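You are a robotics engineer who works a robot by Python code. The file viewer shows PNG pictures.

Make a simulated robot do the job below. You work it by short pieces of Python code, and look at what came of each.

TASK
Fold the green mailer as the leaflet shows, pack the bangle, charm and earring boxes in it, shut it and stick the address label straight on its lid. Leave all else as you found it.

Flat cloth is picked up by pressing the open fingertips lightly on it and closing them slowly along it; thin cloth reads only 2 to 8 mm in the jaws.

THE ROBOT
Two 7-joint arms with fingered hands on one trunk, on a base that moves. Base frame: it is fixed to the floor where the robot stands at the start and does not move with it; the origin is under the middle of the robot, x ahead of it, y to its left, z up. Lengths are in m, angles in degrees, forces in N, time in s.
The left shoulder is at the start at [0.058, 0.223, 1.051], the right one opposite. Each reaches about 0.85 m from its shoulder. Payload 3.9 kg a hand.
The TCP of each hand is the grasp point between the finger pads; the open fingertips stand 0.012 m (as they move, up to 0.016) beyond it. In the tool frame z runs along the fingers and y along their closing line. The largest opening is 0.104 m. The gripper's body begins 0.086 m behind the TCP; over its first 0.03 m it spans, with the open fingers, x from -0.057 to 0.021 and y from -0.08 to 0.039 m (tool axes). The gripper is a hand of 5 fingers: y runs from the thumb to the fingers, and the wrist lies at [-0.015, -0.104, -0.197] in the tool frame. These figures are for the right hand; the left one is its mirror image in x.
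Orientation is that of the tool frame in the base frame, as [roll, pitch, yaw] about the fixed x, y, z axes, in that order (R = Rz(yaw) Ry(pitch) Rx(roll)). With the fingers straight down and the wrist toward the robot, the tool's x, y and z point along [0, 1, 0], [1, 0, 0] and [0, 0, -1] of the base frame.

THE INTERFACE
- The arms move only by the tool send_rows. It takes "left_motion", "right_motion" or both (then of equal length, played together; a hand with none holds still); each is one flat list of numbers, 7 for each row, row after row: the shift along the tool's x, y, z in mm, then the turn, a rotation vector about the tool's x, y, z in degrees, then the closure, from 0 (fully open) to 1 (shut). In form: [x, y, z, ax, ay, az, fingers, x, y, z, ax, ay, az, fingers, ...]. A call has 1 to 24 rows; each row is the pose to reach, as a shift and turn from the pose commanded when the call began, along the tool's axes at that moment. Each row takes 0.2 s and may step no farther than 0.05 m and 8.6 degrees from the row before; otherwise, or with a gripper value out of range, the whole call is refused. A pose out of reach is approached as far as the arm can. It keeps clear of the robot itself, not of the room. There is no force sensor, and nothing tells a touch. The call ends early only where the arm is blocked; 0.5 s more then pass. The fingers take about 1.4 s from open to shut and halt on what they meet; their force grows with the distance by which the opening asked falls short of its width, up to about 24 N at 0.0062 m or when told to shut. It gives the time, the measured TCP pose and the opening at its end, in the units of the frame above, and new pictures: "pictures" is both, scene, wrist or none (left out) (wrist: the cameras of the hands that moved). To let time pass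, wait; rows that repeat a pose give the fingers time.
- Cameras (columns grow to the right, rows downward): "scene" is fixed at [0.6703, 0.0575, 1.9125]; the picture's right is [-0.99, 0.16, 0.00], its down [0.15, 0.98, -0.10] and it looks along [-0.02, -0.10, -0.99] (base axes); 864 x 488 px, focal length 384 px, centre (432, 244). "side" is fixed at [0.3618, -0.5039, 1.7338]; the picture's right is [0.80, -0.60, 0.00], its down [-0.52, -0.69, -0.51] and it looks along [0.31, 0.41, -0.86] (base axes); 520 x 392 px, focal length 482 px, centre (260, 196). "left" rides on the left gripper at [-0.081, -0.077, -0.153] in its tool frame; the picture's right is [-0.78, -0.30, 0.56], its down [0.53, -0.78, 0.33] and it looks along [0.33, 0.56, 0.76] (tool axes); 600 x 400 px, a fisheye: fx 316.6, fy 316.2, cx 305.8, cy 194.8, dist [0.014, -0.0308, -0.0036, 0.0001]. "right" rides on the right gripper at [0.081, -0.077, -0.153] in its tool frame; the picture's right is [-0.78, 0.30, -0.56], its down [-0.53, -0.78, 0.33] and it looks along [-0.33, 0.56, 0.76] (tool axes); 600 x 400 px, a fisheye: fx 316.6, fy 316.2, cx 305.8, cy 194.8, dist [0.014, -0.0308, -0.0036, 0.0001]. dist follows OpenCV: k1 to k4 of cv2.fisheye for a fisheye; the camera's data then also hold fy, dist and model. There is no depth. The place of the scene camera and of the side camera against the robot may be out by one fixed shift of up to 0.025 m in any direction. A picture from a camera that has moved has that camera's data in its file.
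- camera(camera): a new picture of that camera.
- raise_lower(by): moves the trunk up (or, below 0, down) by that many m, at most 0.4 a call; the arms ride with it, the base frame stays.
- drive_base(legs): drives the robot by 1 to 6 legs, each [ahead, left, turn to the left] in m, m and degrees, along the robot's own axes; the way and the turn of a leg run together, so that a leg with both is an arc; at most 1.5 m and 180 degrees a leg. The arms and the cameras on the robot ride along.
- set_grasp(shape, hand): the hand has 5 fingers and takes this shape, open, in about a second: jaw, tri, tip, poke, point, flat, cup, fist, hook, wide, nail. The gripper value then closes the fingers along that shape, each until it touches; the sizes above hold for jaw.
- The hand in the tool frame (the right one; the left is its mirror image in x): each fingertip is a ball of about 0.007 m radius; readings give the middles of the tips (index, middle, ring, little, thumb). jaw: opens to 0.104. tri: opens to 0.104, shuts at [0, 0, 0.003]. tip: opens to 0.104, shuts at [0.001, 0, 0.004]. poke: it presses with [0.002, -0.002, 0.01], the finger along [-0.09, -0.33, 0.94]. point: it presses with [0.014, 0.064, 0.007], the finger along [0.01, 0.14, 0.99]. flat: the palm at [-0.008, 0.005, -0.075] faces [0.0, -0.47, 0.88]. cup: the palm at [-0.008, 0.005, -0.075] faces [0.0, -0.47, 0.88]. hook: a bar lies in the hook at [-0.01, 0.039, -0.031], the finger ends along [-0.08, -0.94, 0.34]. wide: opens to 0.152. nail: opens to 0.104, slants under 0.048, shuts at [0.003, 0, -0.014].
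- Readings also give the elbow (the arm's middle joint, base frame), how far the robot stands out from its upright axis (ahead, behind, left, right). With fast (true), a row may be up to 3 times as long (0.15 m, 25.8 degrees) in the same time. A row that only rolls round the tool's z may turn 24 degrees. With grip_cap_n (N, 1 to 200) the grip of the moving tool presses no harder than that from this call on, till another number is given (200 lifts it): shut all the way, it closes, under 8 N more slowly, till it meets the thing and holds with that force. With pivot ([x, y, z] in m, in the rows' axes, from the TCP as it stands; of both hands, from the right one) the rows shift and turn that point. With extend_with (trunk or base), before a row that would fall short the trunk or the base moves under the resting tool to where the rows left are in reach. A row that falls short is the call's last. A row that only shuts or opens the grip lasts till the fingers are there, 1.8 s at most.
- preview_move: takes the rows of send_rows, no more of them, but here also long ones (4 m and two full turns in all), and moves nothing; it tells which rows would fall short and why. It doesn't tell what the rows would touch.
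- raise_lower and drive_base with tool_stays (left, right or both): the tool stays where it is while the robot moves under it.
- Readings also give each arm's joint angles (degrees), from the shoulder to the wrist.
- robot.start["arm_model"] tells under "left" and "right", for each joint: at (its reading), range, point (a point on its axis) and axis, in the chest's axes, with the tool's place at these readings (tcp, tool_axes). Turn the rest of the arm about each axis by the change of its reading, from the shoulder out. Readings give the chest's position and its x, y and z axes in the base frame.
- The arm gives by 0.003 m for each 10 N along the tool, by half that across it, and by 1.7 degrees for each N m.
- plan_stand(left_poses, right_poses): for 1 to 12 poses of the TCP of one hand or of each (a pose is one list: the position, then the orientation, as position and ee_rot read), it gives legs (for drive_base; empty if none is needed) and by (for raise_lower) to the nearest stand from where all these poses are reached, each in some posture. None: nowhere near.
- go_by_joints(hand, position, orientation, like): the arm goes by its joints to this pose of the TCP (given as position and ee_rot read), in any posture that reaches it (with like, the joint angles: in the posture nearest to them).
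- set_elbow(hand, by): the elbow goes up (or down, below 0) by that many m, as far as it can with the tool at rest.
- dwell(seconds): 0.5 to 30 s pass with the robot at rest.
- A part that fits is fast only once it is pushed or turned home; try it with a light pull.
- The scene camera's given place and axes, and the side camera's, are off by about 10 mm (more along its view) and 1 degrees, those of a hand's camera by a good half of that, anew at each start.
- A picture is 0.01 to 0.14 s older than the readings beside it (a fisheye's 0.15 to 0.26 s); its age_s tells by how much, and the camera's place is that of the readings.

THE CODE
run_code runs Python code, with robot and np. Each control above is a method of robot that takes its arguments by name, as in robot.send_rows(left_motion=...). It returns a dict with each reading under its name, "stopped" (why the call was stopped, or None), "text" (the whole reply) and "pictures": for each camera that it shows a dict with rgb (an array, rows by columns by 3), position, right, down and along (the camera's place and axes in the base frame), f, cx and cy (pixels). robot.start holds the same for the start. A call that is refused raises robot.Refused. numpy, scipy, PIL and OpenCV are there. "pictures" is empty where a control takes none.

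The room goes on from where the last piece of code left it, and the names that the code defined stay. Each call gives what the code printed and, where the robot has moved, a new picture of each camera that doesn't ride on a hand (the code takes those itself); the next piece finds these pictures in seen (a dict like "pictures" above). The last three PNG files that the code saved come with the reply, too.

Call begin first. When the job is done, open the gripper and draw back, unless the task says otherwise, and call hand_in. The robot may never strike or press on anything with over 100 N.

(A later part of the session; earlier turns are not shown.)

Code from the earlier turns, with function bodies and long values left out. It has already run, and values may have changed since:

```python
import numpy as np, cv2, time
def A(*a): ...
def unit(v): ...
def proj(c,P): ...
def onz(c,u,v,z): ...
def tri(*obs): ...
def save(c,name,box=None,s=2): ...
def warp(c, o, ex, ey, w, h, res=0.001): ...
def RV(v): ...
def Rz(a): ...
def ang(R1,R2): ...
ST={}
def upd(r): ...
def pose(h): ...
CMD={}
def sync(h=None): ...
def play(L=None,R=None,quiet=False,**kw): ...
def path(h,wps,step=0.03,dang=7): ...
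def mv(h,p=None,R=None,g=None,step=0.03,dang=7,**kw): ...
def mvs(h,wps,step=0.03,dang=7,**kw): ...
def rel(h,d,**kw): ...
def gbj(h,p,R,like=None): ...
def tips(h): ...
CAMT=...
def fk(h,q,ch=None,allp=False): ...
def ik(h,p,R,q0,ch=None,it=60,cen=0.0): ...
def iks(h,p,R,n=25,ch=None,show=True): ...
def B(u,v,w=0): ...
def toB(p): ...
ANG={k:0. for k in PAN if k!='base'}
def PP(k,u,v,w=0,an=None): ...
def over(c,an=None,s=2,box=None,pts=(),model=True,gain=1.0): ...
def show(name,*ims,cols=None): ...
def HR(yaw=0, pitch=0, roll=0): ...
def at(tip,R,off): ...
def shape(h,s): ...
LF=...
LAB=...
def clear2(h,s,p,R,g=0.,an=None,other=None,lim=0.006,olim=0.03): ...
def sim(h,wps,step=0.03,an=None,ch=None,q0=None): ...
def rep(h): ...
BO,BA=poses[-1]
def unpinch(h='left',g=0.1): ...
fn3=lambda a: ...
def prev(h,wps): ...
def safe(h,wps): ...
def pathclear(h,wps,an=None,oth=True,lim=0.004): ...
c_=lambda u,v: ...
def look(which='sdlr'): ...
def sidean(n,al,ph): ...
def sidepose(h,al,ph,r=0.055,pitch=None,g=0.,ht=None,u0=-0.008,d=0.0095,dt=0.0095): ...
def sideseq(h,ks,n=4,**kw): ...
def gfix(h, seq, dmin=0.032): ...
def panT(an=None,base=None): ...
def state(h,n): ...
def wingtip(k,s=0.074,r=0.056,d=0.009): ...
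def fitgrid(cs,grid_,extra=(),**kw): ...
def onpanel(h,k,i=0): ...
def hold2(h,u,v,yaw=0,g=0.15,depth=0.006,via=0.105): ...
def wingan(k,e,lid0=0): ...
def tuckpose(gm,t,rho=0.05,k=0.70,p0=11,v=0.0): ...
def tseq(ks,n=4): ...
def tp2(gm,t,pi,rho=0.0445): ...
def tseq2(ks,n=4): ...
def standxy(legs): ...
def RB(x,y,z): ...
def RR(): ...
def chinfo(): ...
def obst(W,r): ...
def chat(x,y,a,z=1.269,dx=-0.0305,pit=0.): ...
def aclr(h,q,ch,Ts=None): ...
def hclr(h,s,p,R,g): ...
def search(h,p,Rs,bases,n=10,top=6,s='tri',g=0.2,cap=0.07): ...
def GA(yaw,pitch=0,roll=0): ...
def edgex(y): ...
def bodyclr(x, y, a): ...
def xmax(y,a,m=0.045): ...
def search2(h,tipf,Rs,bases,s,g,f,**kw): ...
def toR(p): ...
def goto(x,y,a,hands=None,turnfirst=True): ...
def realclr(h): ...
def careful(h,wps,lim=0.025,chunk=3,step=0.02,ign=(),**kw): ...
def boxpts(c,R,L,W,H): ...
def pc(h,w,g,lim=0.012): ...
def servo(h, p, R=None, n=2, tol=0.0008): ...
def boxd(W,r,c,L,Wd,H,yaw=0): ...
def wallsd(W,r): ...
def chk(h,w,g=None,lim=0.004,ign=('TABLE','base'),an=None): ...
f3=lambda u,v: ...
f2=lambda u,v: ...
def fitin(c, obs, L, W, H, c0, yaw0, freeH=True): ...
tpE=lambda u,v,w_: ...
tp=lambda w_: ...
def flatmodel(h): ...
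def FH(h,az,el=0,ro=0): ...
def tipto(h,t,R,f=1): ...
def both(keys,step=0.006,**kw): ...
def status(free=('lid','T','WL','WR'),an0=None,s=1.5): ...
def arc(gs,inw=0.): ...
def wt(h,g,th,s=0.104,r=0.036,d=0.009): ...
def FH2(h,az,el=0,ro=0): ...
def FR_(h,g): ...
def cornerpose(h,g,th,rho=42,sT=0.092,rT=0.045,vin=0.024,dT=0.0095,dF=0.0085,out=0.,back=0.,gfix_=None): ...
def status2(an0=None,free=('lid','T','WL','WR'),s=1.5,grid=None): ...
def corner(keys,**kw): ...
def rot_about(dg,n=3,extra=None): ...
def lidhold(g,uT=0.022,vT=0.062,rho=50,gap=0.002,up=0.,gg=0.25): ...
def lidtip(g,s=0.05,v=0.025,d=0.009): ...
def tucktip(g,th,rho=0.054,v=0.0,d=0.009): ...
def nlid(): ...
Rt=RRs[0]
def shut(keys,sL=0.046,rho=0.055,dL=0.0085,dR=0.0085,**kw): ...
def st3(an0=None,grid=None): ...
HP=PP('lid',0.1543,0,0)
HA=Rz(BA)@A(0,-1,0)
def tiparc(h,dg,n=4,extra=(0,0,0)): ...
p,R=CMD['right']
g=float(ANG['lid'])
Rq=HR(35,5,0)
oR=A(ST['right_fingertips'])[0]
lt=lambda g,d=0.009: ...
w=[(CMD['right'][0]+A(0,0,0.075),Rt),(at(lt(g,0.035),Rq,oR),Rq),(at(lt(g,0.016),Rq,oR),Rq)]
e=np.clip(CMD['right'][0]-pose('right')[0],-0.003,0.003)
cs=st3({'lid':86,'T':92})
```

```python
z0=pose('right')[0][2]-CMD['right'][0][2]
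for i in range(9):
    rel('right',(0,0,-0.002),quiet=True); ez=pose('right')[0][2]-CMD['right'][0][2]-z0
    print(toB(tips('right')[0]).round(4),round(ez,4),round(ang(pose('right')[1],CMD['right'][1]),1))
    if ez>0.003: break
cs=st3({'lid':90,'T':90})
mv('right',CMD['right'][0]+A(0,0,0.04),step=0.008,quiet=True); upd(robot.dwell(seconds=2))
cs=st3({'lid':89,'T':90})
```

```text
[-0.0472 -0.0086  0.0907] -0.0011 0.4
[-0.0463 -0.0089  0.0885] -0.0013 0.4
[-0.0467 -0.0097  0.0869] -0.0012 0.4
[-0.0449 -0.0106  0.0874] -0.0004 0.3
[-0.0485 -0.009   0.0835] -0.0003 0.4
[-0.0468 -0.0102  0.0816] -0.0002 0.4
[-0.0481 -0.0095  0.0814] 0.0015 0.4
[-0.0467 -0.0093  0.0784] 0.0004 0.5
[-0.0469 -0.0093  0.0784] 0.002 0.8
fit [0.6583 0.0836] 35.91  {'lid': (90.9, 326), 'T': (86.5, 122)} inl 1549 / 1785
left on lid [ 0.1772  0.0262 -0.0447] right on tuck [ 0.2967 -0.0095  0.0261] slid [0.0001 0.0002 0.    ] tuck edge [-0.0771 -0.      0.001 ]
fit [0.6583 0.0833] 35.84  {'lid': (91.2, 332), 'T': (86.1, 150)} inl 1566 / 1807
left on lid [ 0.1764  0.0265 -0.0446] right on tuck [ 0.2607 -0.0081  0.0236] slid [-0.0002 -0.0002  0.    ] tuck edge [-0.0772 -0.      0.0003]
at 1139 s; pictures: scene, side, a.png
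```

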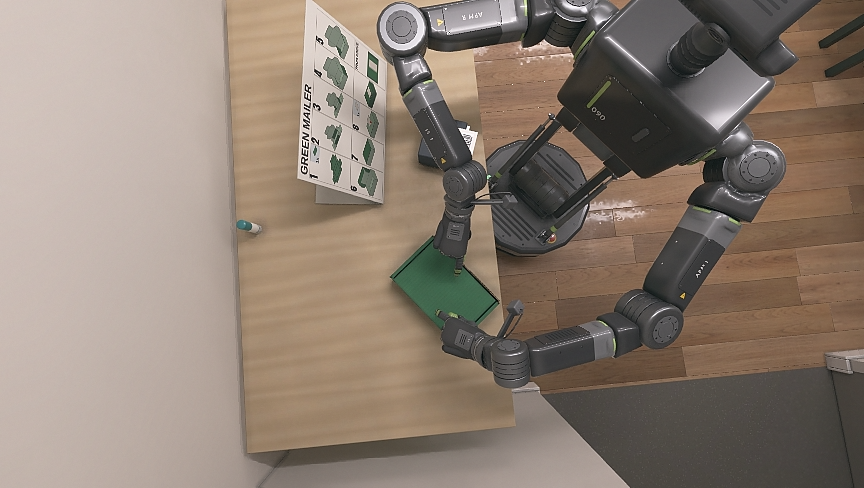

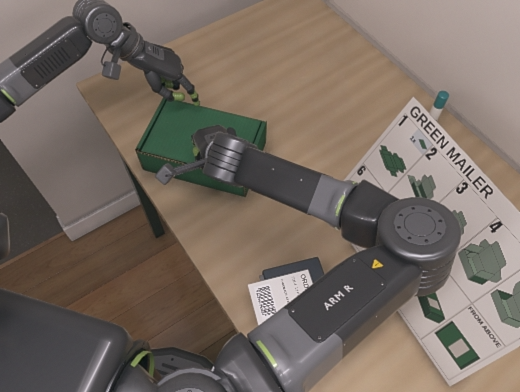

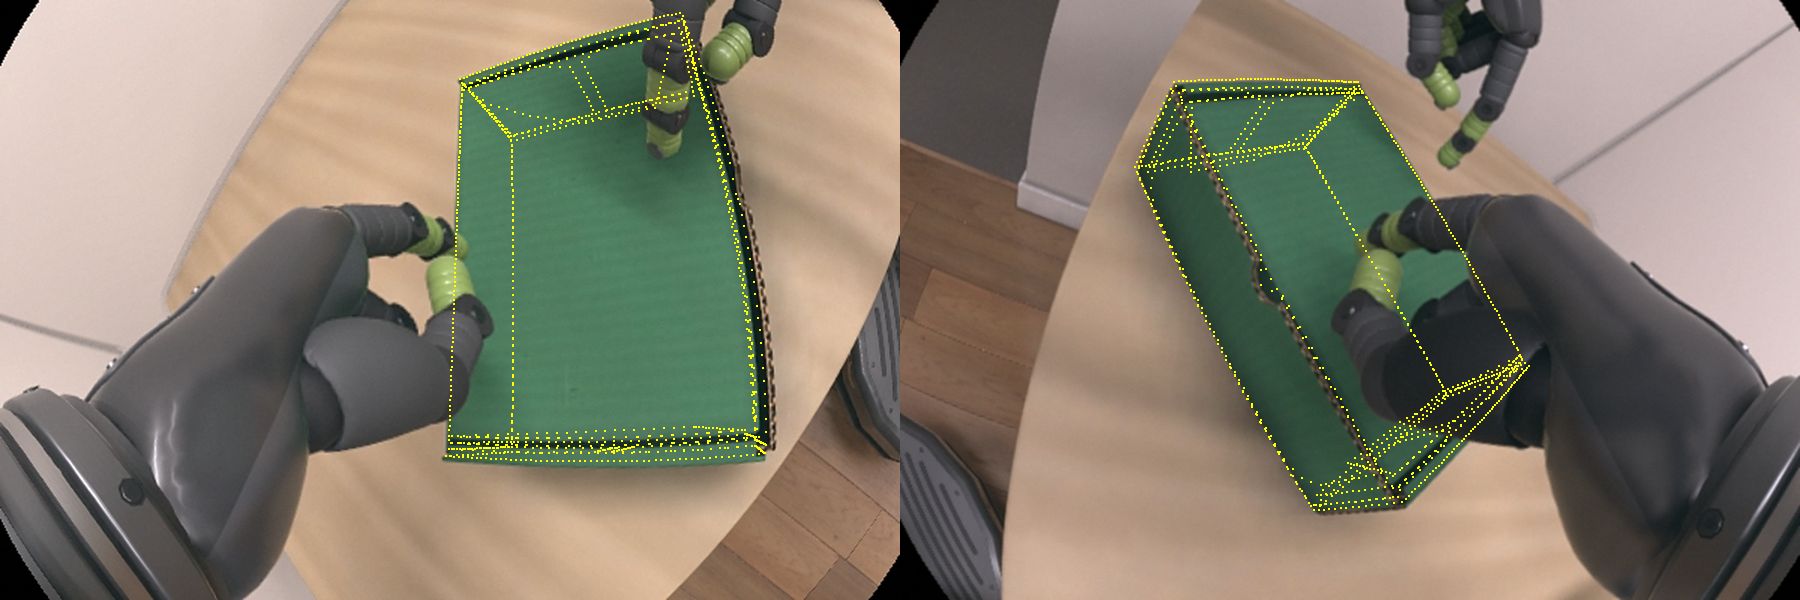

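```python
ANG.update(lid=91.,T=87.,WL=89.,WR=89.)
play(L=path('left',[(CMD['left'][0]+A(0,0,0.06),None),(B(-0.05,0.2,0.2),HR(-40,0,0))]),R=path('right',[(CMD['right'][0]+A(0,0,0.08),None)]))
for h in('left','right'): shape(h,'jaw')
print(LAB)
goto(0.05,-0.2,10,turnfirst=False,hands='both') if False else None
cs=look('sd')
show('a.png',over(cs[1],model=False,s=6,box=(235,245,355,350)),over(cs[0],model=False,s=8,box=(405,100,490,180)))
```

```text
left B [-0.0501  0.1982  0.1978] err [ 0.9 -1.5 -2.2] 0.1 w 0.0 q [ 69.  49. -53. 100.  76. -75.   4.] {}
right B [-0.0915 -0.0586  0.1907] err [ 2.6 -0.9  0.6] 0.3 w 0.0 q [ 101.   41. -100.  114.   64.  -53.   50.] {}
{'farL': (array([ 0.6423, -0.3372,  0.7931]), [0.0076, 0.0076]), 'farL2': (array([ 0.6411, -0.2901,  0.9162]), [0.0009, 0.0019, 0.0003, 0.0013]), 'farR': (array([ 0.6119, -0.3608,  0.9147]), [0.0004, 0.0013, 0.0012]), 'nearL': (array([ 0.536 , -0.2465,  0.9147]), [0.0008, 0.0011, 0.0006]), 'nearR': (array([ 0.5057, -0.3178,  0.9151]), [0.0008, 0.001, 0.0004]), 'dfarL': (array([ 0.6729, -0.2824,  0.9141]), [0.001, 0.0015, 0.0008, 0.0017]), 'dfarR': (array([ 0.6286, -0.3896,  0.9126]), [0.0001, 0.0014, 0.0013]), 'dnearL': (array([ 0.5722, -0.2416,  0.9148]), [0.0014, 0.0018, 0.0013])}
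at 1144 s; pictures: scene, side, a.png
```

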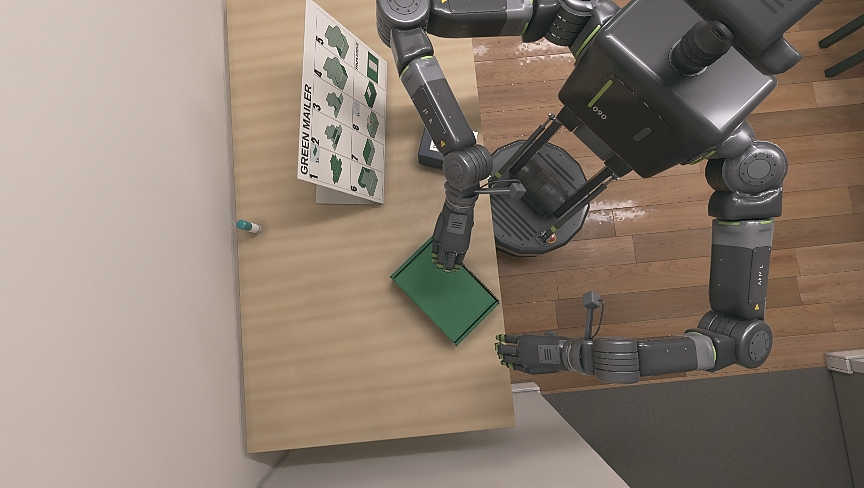

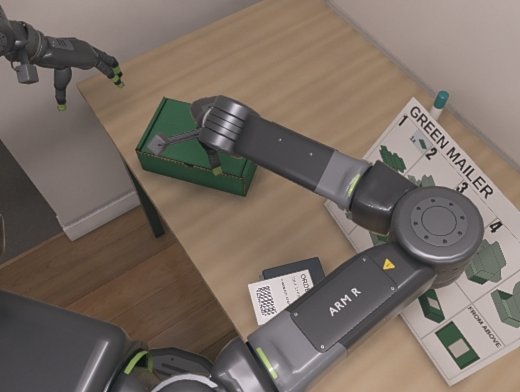

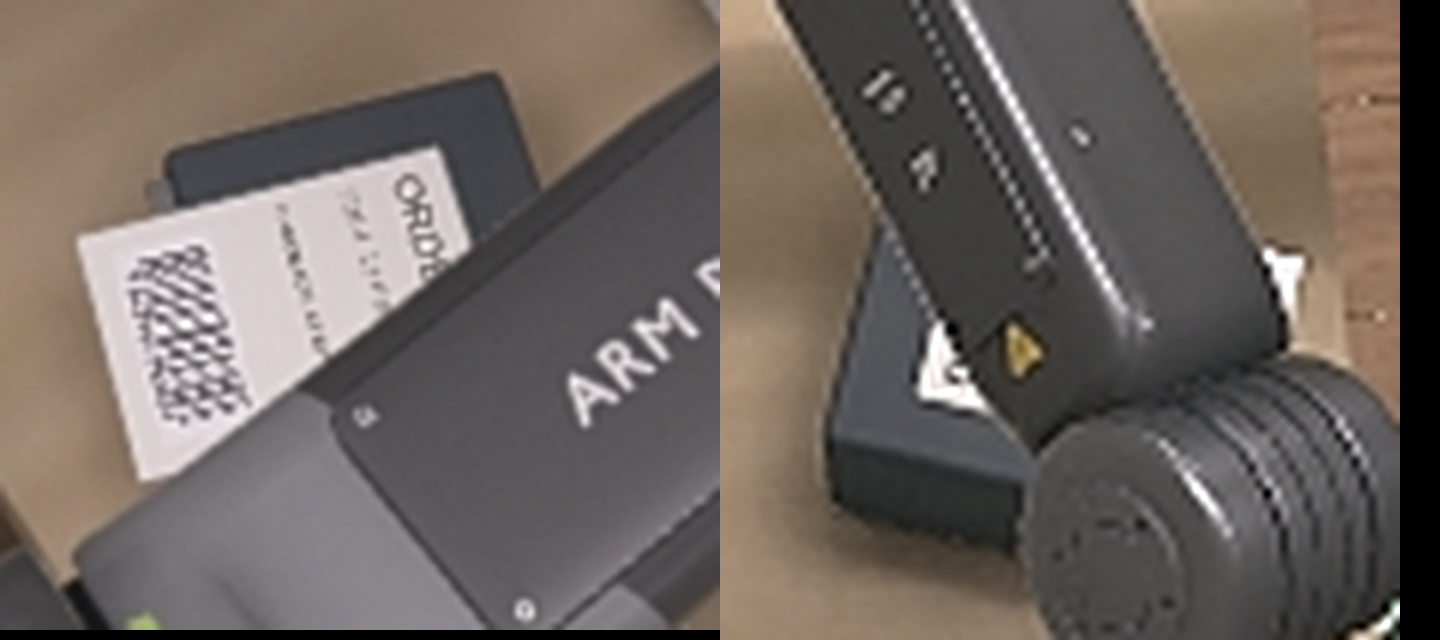

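```python
goto(0.03,-0.3,-5,turnfirst=False); rep('right'); rep('left')
Rv=GA(-25,25,0); tgt=A(0.78,-0.50,0.90)
camd=Rv@A(-0.33,0.56,0.76); cp=tgt-camd*0.33+A(0,0.05,0.03); p=cp-Rv@CAMT['right'][0]; print(p,camd)
print(clear2('right','jaw',p,Rv,0.,olim=0.08)); sim('right',[(p,Rv)]); print(pathclear('right',[(p,Rv)]))
```

```text
base None [0.0256, -0.3038, -4.3]
right B [-0.4128 -0.2952  0.1914] err [0. 0. 0.] 0.0 w 0.0963 q [ 101.   41. -100.  114.   64.  -53.   50.] {}
left B [-0.2132 -0.1263  0.1985] err [0. 0. 0.] 0.0 w 0.0955 q [ 69.  49. -53. 100.  76. -75.   4.] {}
[ 0.6654 -0.3661  0.9713] [ 0.6116 -0.6493 -0.4521]
{'DISP:thtip': 21}
sim right err 0.0001 margin 28 {} q [  86.    5. -102.   73.   26.  -83.  102.] elbow [ 0.3524 -0.561   1.1765]
{'DISP:thtip': 21}
at 1150 s; pictures: scene, side
```

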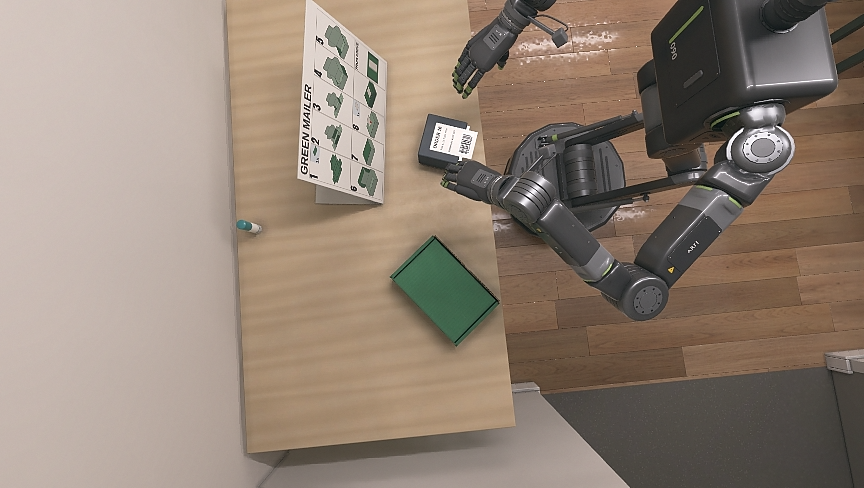

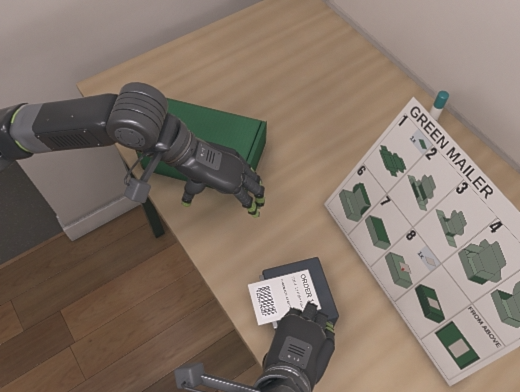

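```python
Rv=GA(-5,10,0); p=A(0.66,-0.56,0.985)
print(clear2('right','jaw',p,Rv,0.,olim=0.08)); chk('right',[(p,Rv)],lim=0.03); careful('right',[(p,Rv)],chunk=6)
cs=look('rl'); c=cs[0]
o=LF['tl'][0]; ex=unit(A(*(LF['br'][0]-LF['bl'][0])[:2],0)); ey=unit(LF['bl'][0]-o)
im=warp(c,o+ex*0.16+ey*0.15,ex,ey,0.27,0.16,0.00016); save(im,'a.png',None,1); show('b.png',over(cs[0],model=False,s=1.5),over(cs[1],model=False,s=1.5))
```

```text
{'LEAF:midtip': 72}
right at [ 0.6595 -0.5603  0.9838] q [  91.   39. -100.   83.   50.  -51.   63.] elbow [0.2767, -0.7335, 1.2133] {} chest z 1.2148
at 1156 s; pictures: scene, side, a.png, b.png
```

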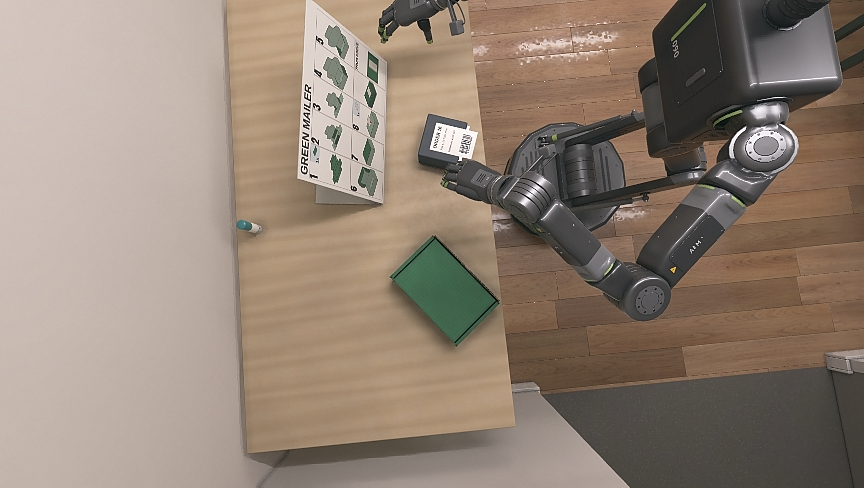

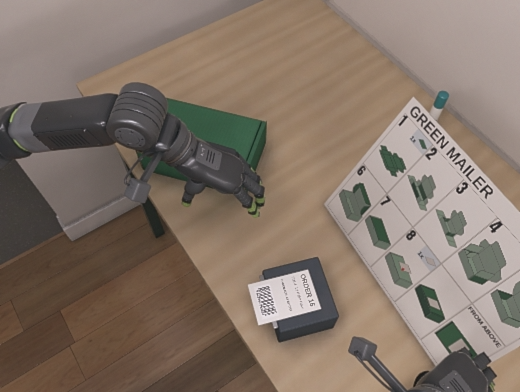

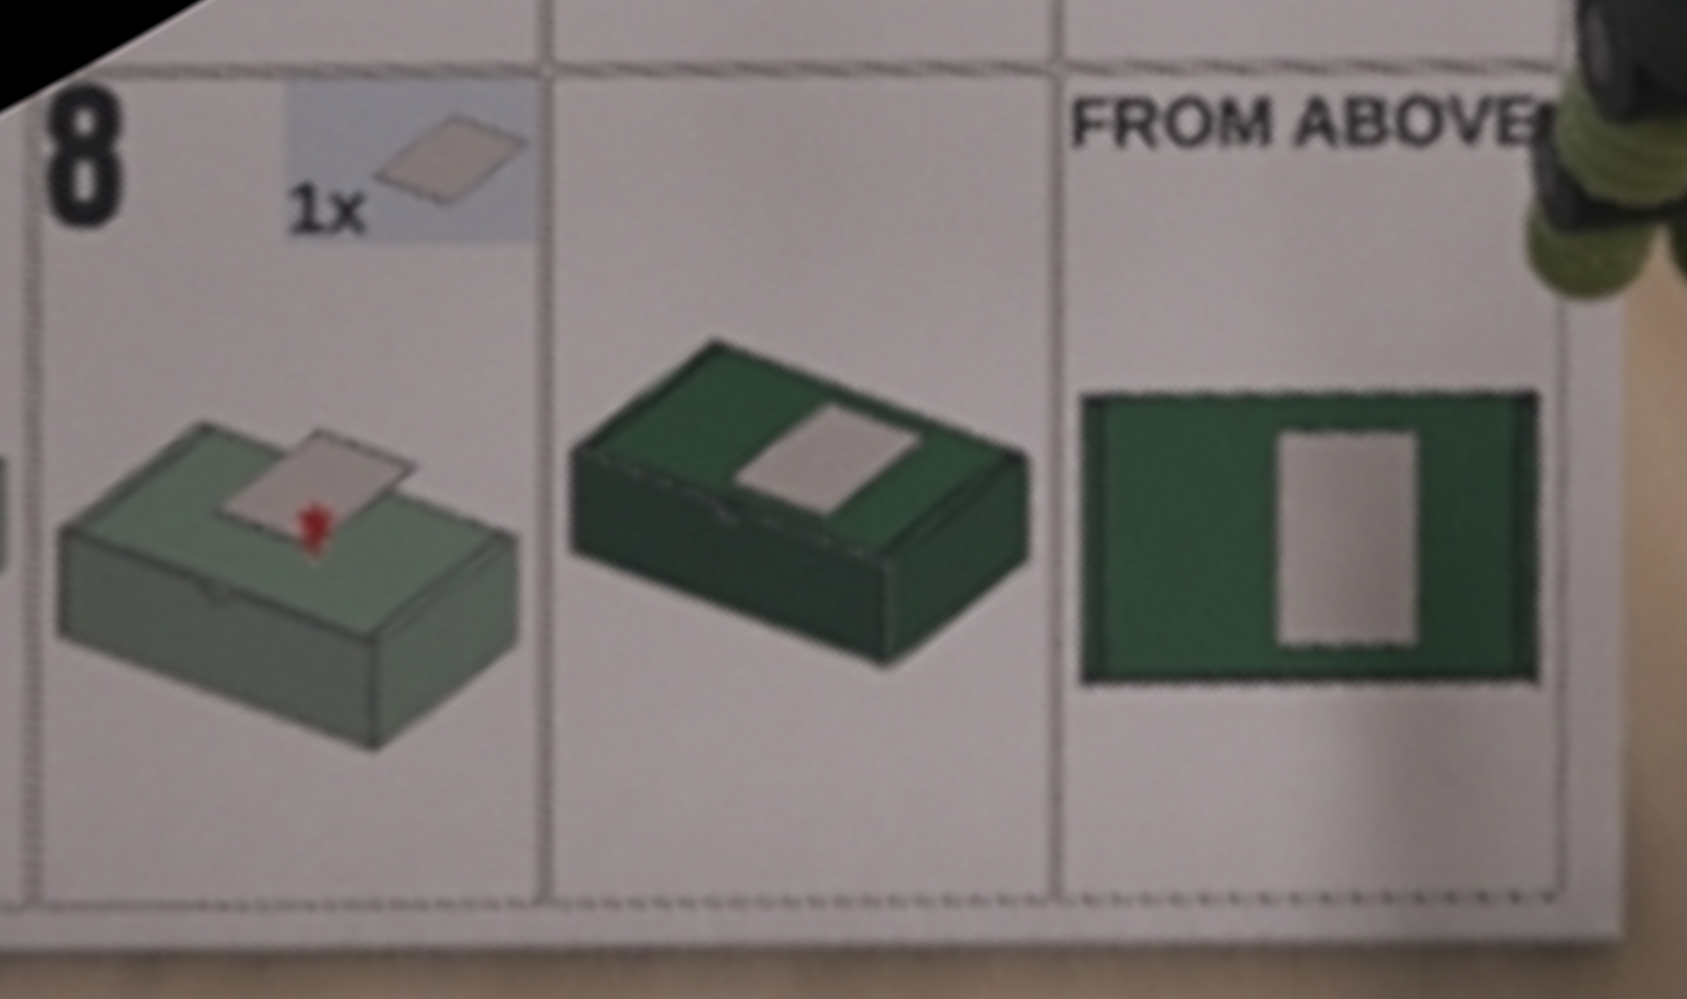

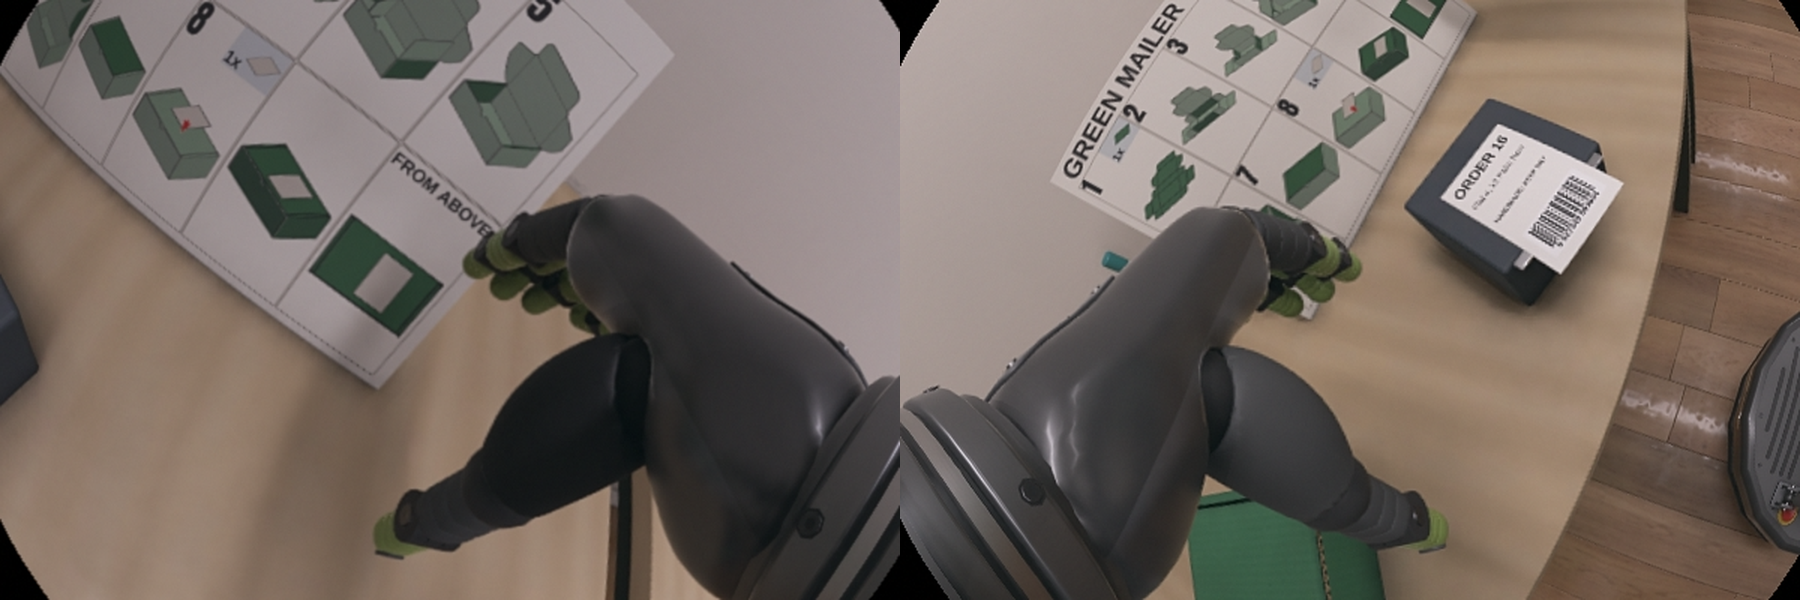

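```python
careful('right',[(A(0.52,-0.56,1.02),GA(0,20,0))],chunk=6)
goto(-0.10,-0.05,-15,turnfirst=False)
r=upd(robot.raise_lower(by=-0.10)); sync(); chinfo(); rep('right'); rep('left')
LC=[LAB[k][0] for k in('nearL','nearR','farR','farL2')]; LN=(LC[0]+LC[1])/2; LFm=(LC[2]+LC[3])/2; LY=np.degrees(np.arctan2(*(LFm-LN)[1::-1])); print(LN,LFm,LY)
LD=Rz(LY)@A(1,0,0); RP=GA(LY,90,0); pP=A(LN[0],LN[1],0.9153)+LD*0.011
for st in[(-0.10,-0.05,-15),(-0.05,-0.05,-15),(-0.02,0.0,-20)]:
    b=ST['robot x, y, heading']; c_=Rz(-b[2])@(A(ST['chest position'])-A(b[0],b[1],0)); ch=chat(*st,c_[2],c_[0],5.5)
    print(st); o=iks('right',pP,RP,n=40,ch=ch,show=False)
    for m,q,el,w in [x for x in o if abs(x[1][2])<120][:5]: print(round(m),q.round(0),el.round(2),w.round(2))
print(clear2('right','tri',pP,RP,0.7,lim=0.03,olim=0.03))
```

```text
right at [ 0.5214 -0.5622  1.0222] q [ 91.  62. -98. 123.  30. -59.  77.] elbow [0.176, -0.8207, 1.2113] {} chest z 1.2142
base None [-0.0973, -0.0493, -15.0]
chest rel [-0.0015 -0.0012  1.1141] pitch 5.5 [-0.229, 0.162] base [-0.0973, -0.0493, -15.0]
right B [-0.5367 -0.2005  0.0809] err [0. 0. 0.] 0.0 w 0.0963 q [ 56.  59. -51. 128.  29. -72.  58.] {}
left B [-0.211   0.0606  0.1002] err [0. 0. 0.] 0.0 w 0.0955 q [ 63.  46. -39. 106.  70. -83.   4.] {}
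[ 0.5209 -0.2821  0.9149] [ 0.6265 -0.3255  0.9154] -22.31645895403815
(-0.1, -0.05, -15)
36 [ 56.  13. -80.  64. 100.  78. -59.] [ 0.11 -0.39  0.91] [ 0.34 -0.23  0.81]
35 [ 53.  12. -75.  64. -84. -75. 121.] [ 0.1  -0.39  0.9 ] [ 0.34 -0.23  0.81]
35 [ 53.  12. -74.  64.  95.  75. -59.] [ 0.1  -0.38  0.89] [ 0.34 -0.23  0.81]
33 [ 48.  10. -65.  64.  86.  69. -59.] [ 0.09 -0.37  0.88] [ 0.34 -0.23  0.81]
32 [ 46.   9. -61.  64. -97. -67. 121.] [ 0.08 -0.37  0.87] [ 0.34 -0.23  0.81]
(-0.05, -0.05, -15)
39 [ 42.  16. -64.  78.  87.  70. -66.] [ 0.1  -0.4   0.86] [ 0.34 -0.23  0.81]
39 [ 40.  16. -62.  78. -95. -69. 114.] [ 0.09 -0.39  0.85] [ 0.34 -0.23  0.81]
38 [ 38.  15. -59.  78.  82.  67. -65.] [ 0.09 -0.39  0.85] [ 0.34 -0.23  0.81]
37 [ 48.  19. -75.  78.  95.  78. -66.] [ 0.12 -0.41  0.88] [ 0.34 -0.23  0.81]
37 [ 48.  19. -75.  78. -85. -78. 114.] [ 0.12 -0.41  0.88] [ 0.34 -0.23  0.81]
(-0.02, 0.0, -20)
43 [ 41.  20. -64.  81.  85.  67. -62.] [ 0.08 -0.37  0.86] [ 0.34 -0.23  0.81]
42 [ 38.  19. -60.  81. -98. -64. 119.] [ 0.08 -0.37  0.85] [ 0.34 -0.23  0.81]
41 [ 47.  22. -74.  81. -87. -74. 118.] [ 0.1  -0.39  0.88] [ 0.34 -0.23  0.81]
41 [ 47.  22. -75.  81.  93.  74. -62.] [ 0.1  -0.39  0.88] [ 0.34 -0.23  0.81]
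40 [ 36.  17. -57.  82.  79.  62. -61.] [ 0.07 -0.36  0.84] [ 0.34 -0.23  0.81]
{'TABLE:th': 29, 'DISP:th': -8}
at 1166 s; pictures: scene, side
```

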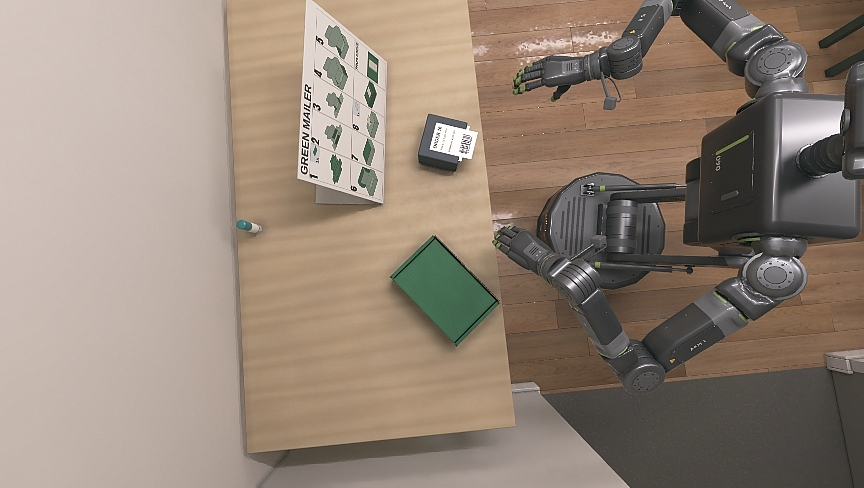

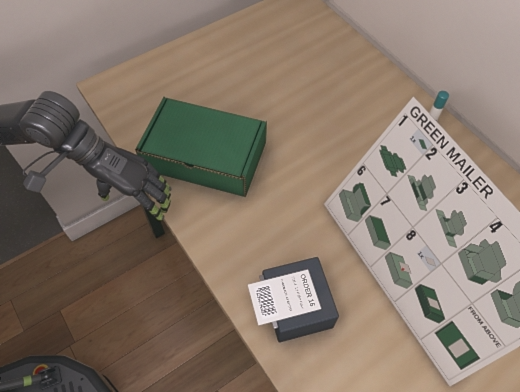

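```python
mv('left',CMD['left'][0]+A(0,0.03,0.08),quiet=True)
STP=(-0.06,-0.04,-15); b=ST['robot x, y, heading']; c_=Rz(-b[2])@(A(ST['chest position'])-A(b[0],b[1],0)); ch=chat(*STP,c_[2],c_[0],5.5)
qP,e=ik('right',pP-LD*0.06,RP,A(35,15,-55,75,80,62,-62),ch); print(qP,e)
goto(-0.28,0.02,-15); shape('right','tri')
p,R=fk('right',qP)[:2]; print(p); gbj('right',p,R,like=qP); mv('right',g=0.62,quiet=True)
goto(-0.12,-0.025,-15); rep('right')
cs=look('lr'); show('a.png',over(cs[0],model=False,s=1.5,pts=LC,gain=1.2),over(cs[1],model=False,s=1.5,pts=LC,gain=1.2))
```

```text
[ 30.3337  16.1431 -55.406   88.4153  78.1476  65.2942 -70.3343] 0.00014125789227865016
base None [-0.2777, 0.0166, -14.8]
[ 0.2546 -0.203   0.914 ]
Traceback (most recent call last):
  File "code182", line 5, in <module>
    p,R=fk('right',qP)[:2]; print(p); gbj('right',p,R,like=qP); mv('right',g=0.62,quiet=True)
                                      ~~~^^^^^^^^^^^^^^^^^^^^^
Refused: it found no way there; nothing moved
at 1172 s; pictures: scene, side
```

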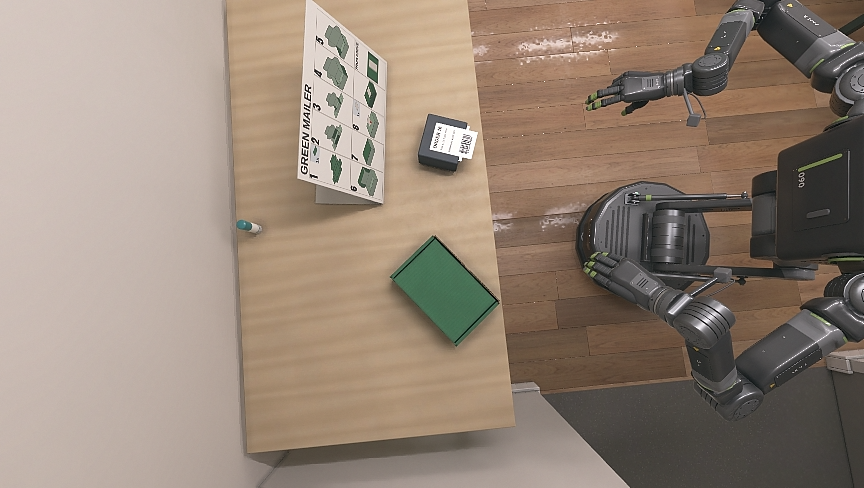

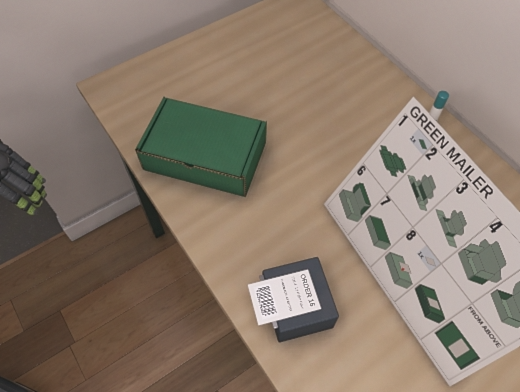

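```python
print(ST['right_joint angles'])
w=[(p+A(0,-0.05,0.0),GA(-20,50,0)),(p,R)]
sim('right',w[:1]); sim('right',w); print(prev('right',w)[:300])
```

```text
[55.9, 58.8, -51.5, 128.2, 29.1, -71.8, 58.5]
sim right err 0.0 margin 17 {} q [ 48.  33. -62. 114. -29. -73.  76.] elbow [-0.1532 -0.416   0.9076]
sim right err 0.0001 margin 17 {} q [ 42.  22. -73.  88. -88. -79. 108.] elbow [-0.1439 -0.3542  0.8645]
every row is in reach
right fingertips at the last pose, as now bent (base frame): [[0.259, -0.195, 0.973], [0.253, -0.213, 0.974], [0.193, -0.205, 0.908], [0.182, -0.213, 0.907], [0.255, -0.204, 0.855]]
at 1174 s; pictures: scene, side
```

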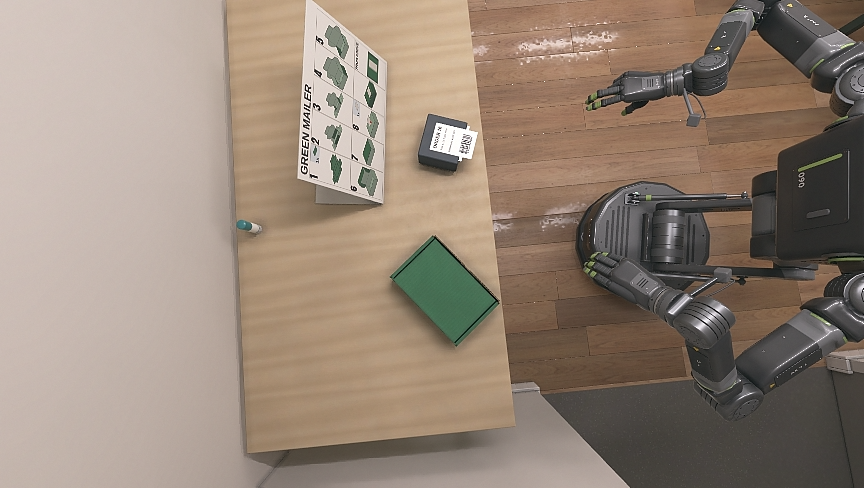

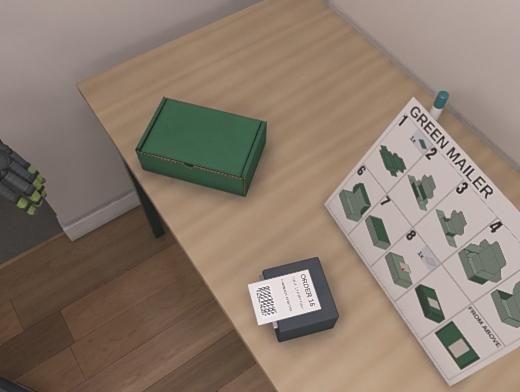

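```python
mvs('right',w); mv('right',g=0.62,quiet=True)
goto(-0.11,-0.028,-15); rep('right')
cs=look('lr'); show('a.png',over(cs[0],model=False,s=1.5,pts=LC,gain=1.2),over(cs[1],model=False,s=1.5,pts=LC,gain=1.2))
```

```text
right B [-0.495   0.0057  0.0734] err [-0.9  1.1  1.4] 0.4 w 0.0963 q [ 42.  22. -74.  90. -88. -79. 108.] {}
base None [-0.1141, -0.0257, -14.5]
right B [-0.3843 -0.1252  0.0732] err [0. 0. 0.] 0.0 w 0.0403 q [ 42.  22. -74.  90. -88. -79. 107.] {}
at 1184 s; pictures: scene, side, a.png
```

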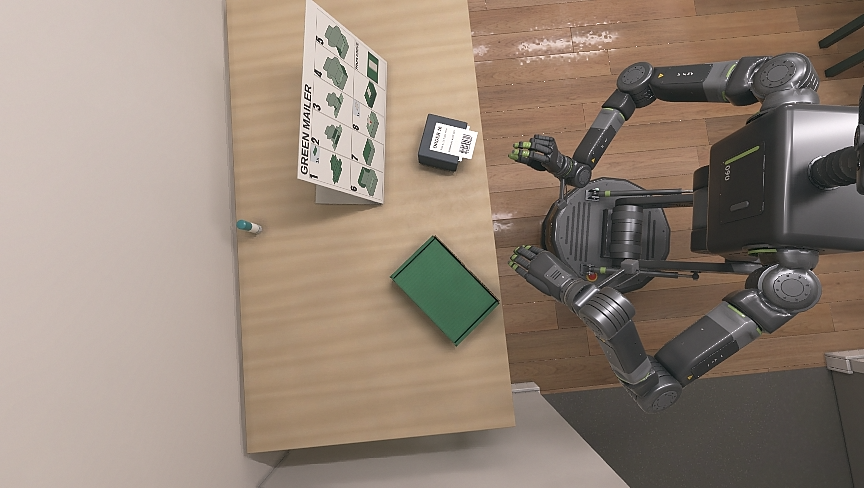

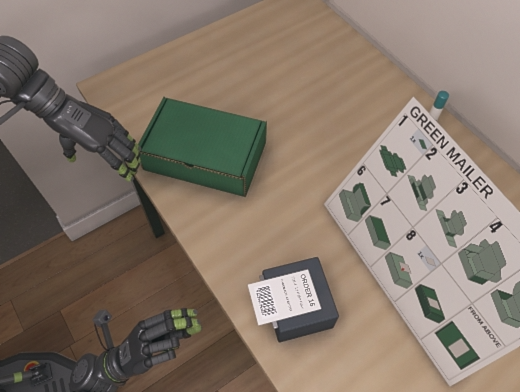

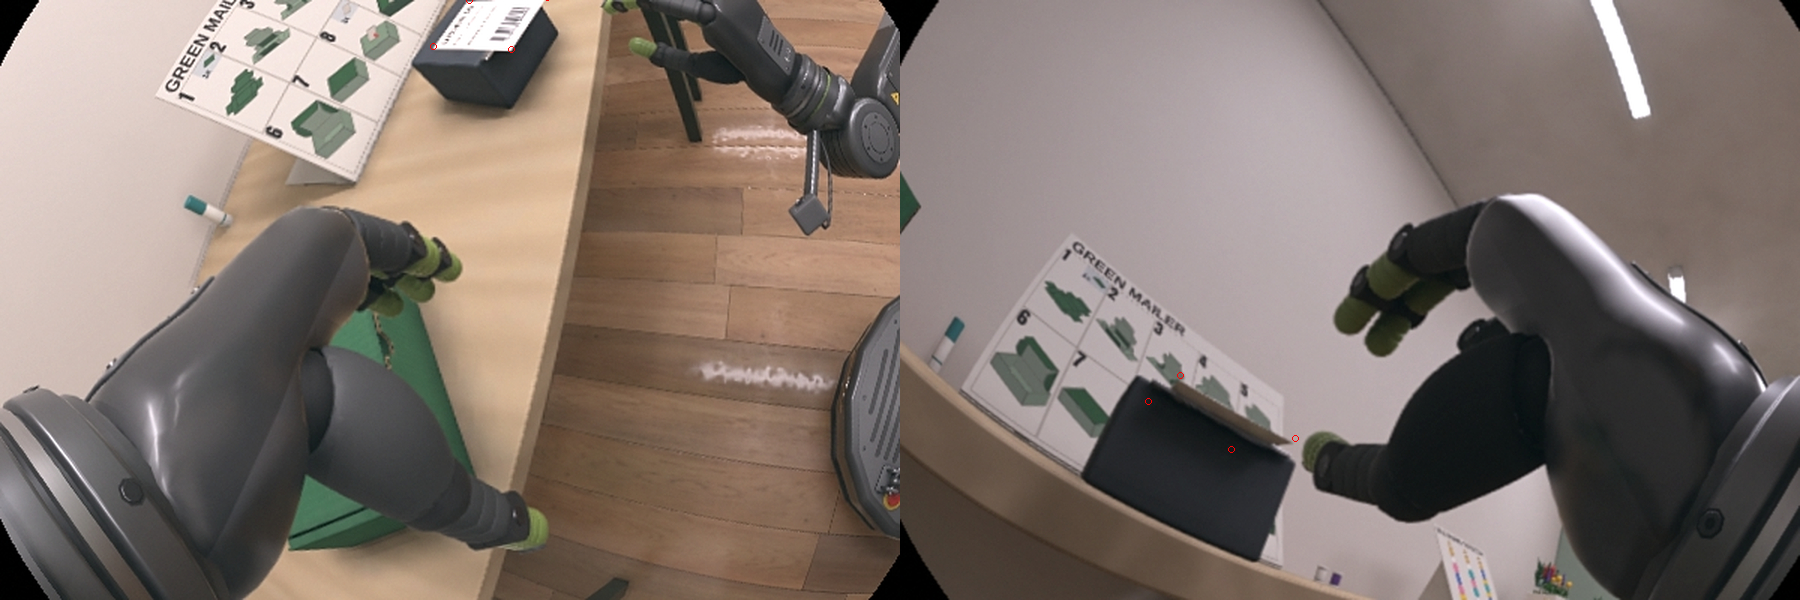

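```python
w=[(A(0.60,-0.11,1.01),GA(-75,22,0))]; sim('left',w); chk('left',w,lim=0.02); mvs('left',w)
cs=look('lrsd'); print([c['name'] for c in cs])
def zoomat(c,P,half=45,s=8,**kw):
    u,v=proj(c,P); u=int(u); v=int(v); print(c['name'],'box',(u-half,v-half)); return over(c,model=False,s=s,box=(u-half,v-half,u+half,v+half),**kw)
show('a.png',zoomat(cs[0],np.mean(LC,0),75,6,pts=LC),zoomat(cs[1],LN,60,7.5,pts=LC,gain=1.8))
```

```text
sim left err 0.0001 margin 26 {} q [ 84.  14. -34.  39.  84. -71. -50.] elbow [0.3019 0.1667 1.0628]
left B [-0.1619 -0.1257  0.1671] err [ 0.7 -3.4 -0.9] 0.2 w 0.0955 q [ 84.  14. -33.  40.  83. -71. -50.] {}
['left', 'right', 'scene', 'side']
left box (325, 72)
right box (165, 214)
at 1189 s; pictures: scene, side, a.png
```

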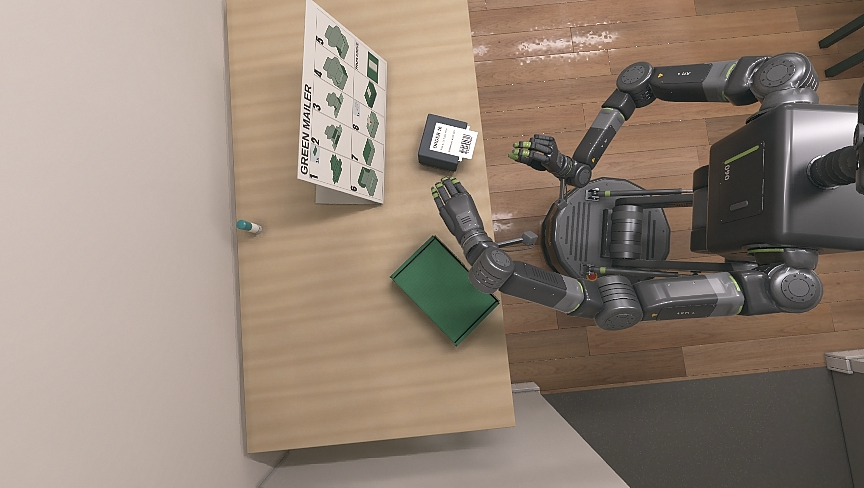

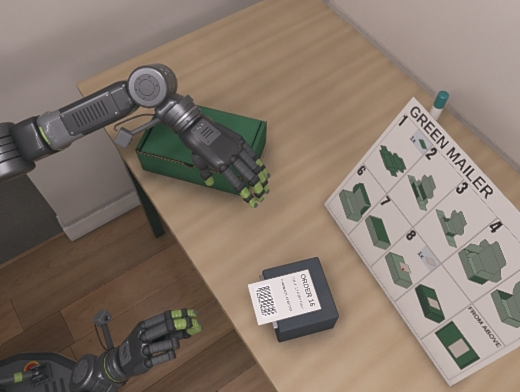

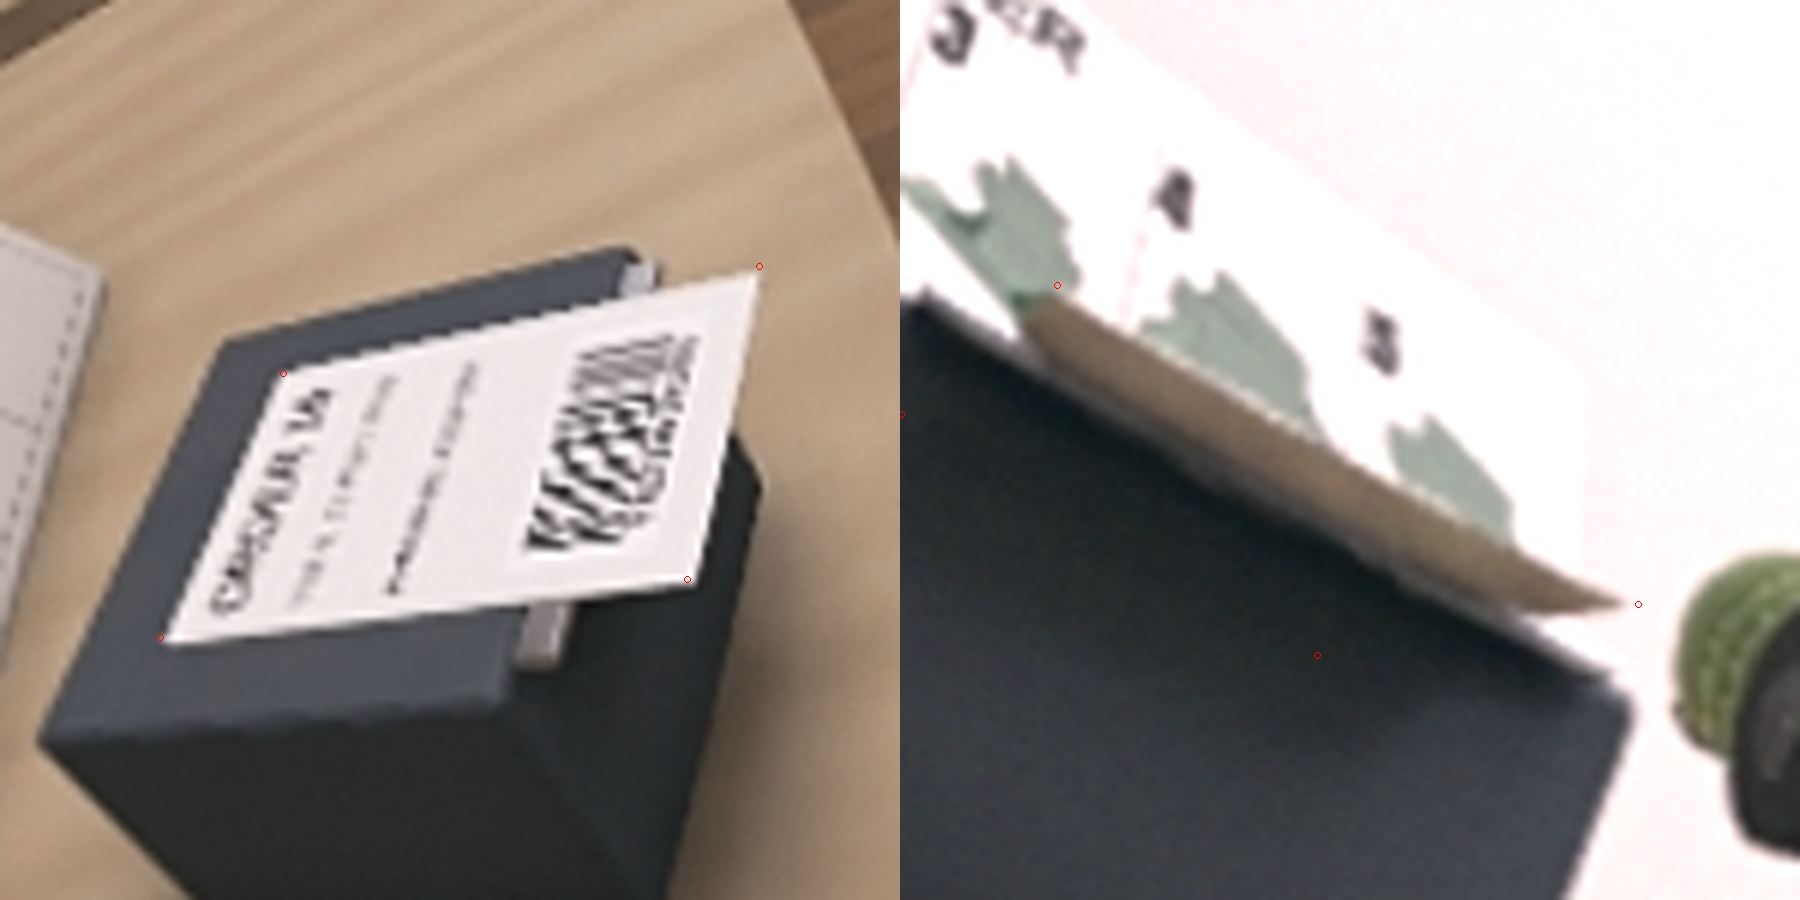

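```python
fl=lambda u,v:((u+.5)/6-.5+325,(v+.5)/6-.5+72); fr=lambda u,v:((u-900+.5)/7.5-.5+165,(v+.5)/7.5-.5+214)
nL=tri((cs[0],*fl(693,583)),(cs[1],*fr(1052,297))); nR=tri((cs[0],*fl(759,270)),(cs[1],*fr(1628,603))); print(nL,nR)
zl=(nL[0][2]+nR[0][2])/2
LCn=[onz(cs[0],*fl(*p),zl) for p in[(693,583),(759,270),(283,372),(163,642)]]; print(np.array(LCn))
LN=(nL[0]+nR[0])/2; pP=A(LN[0],LN[1],zl+0.001)+LD*0.010
w=[(pP-LD*0.05,RP),(pP-LD*0.025,RP)]; sim('right',w+[(pP,RP)]); safe('right',w+[(pP,RP)])
mvs('right',w,step=0.02,quiet=True); mv('right',g=0.72,quiet=True); servo('right',w[1][0]); dz=CMD['right'][0]-w[1][0]
mv('right',pP+dz,step=0.008); print(tips('right')[[0,1,4]])
cs=look('lr'); show('a.png',zoomat(cs[0],LN,75,6,pts=LCn),zoomat(cs[1],LN,90,5,gain=1.5))
```

```text
(array([ 0.5357, -0.2465,  0.9133]), [0.0002, 0.0002]) (array([ 0.5063, -0.3169,  0.9148]), [0.0002, 0.0002])
[[ 0.5354 -0.2459  0.9141]
 [ 0.5062 -0.3182  0.9141]
 [ 0.6122 -0.3625  0.9141]
 [ 0.6419 -0.2911  0.9141]]
sim right err 0.0001 margin 36 {} q [ 53.  13. -72.  61. -87. -72. 125.] elbow [ 0.0867 -0.3633  0.8968]
right B [-0.3197 -0.2247  0.0729] err [ 1.2 -2.6  1.3] 0.4 w 0.0288 q [ 52.  13. -70.  62. -88. -71. 124.] {}
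[[ 0.5378 -0.2792  0.9376]
 [ 0.5313 -0.2955  0.9363]
 [ 0.5343 -0.2872  0.8935]]
left box (371, 65)
right box (216, 159)
at 1197 s; pictures: scene, side, a.png
```

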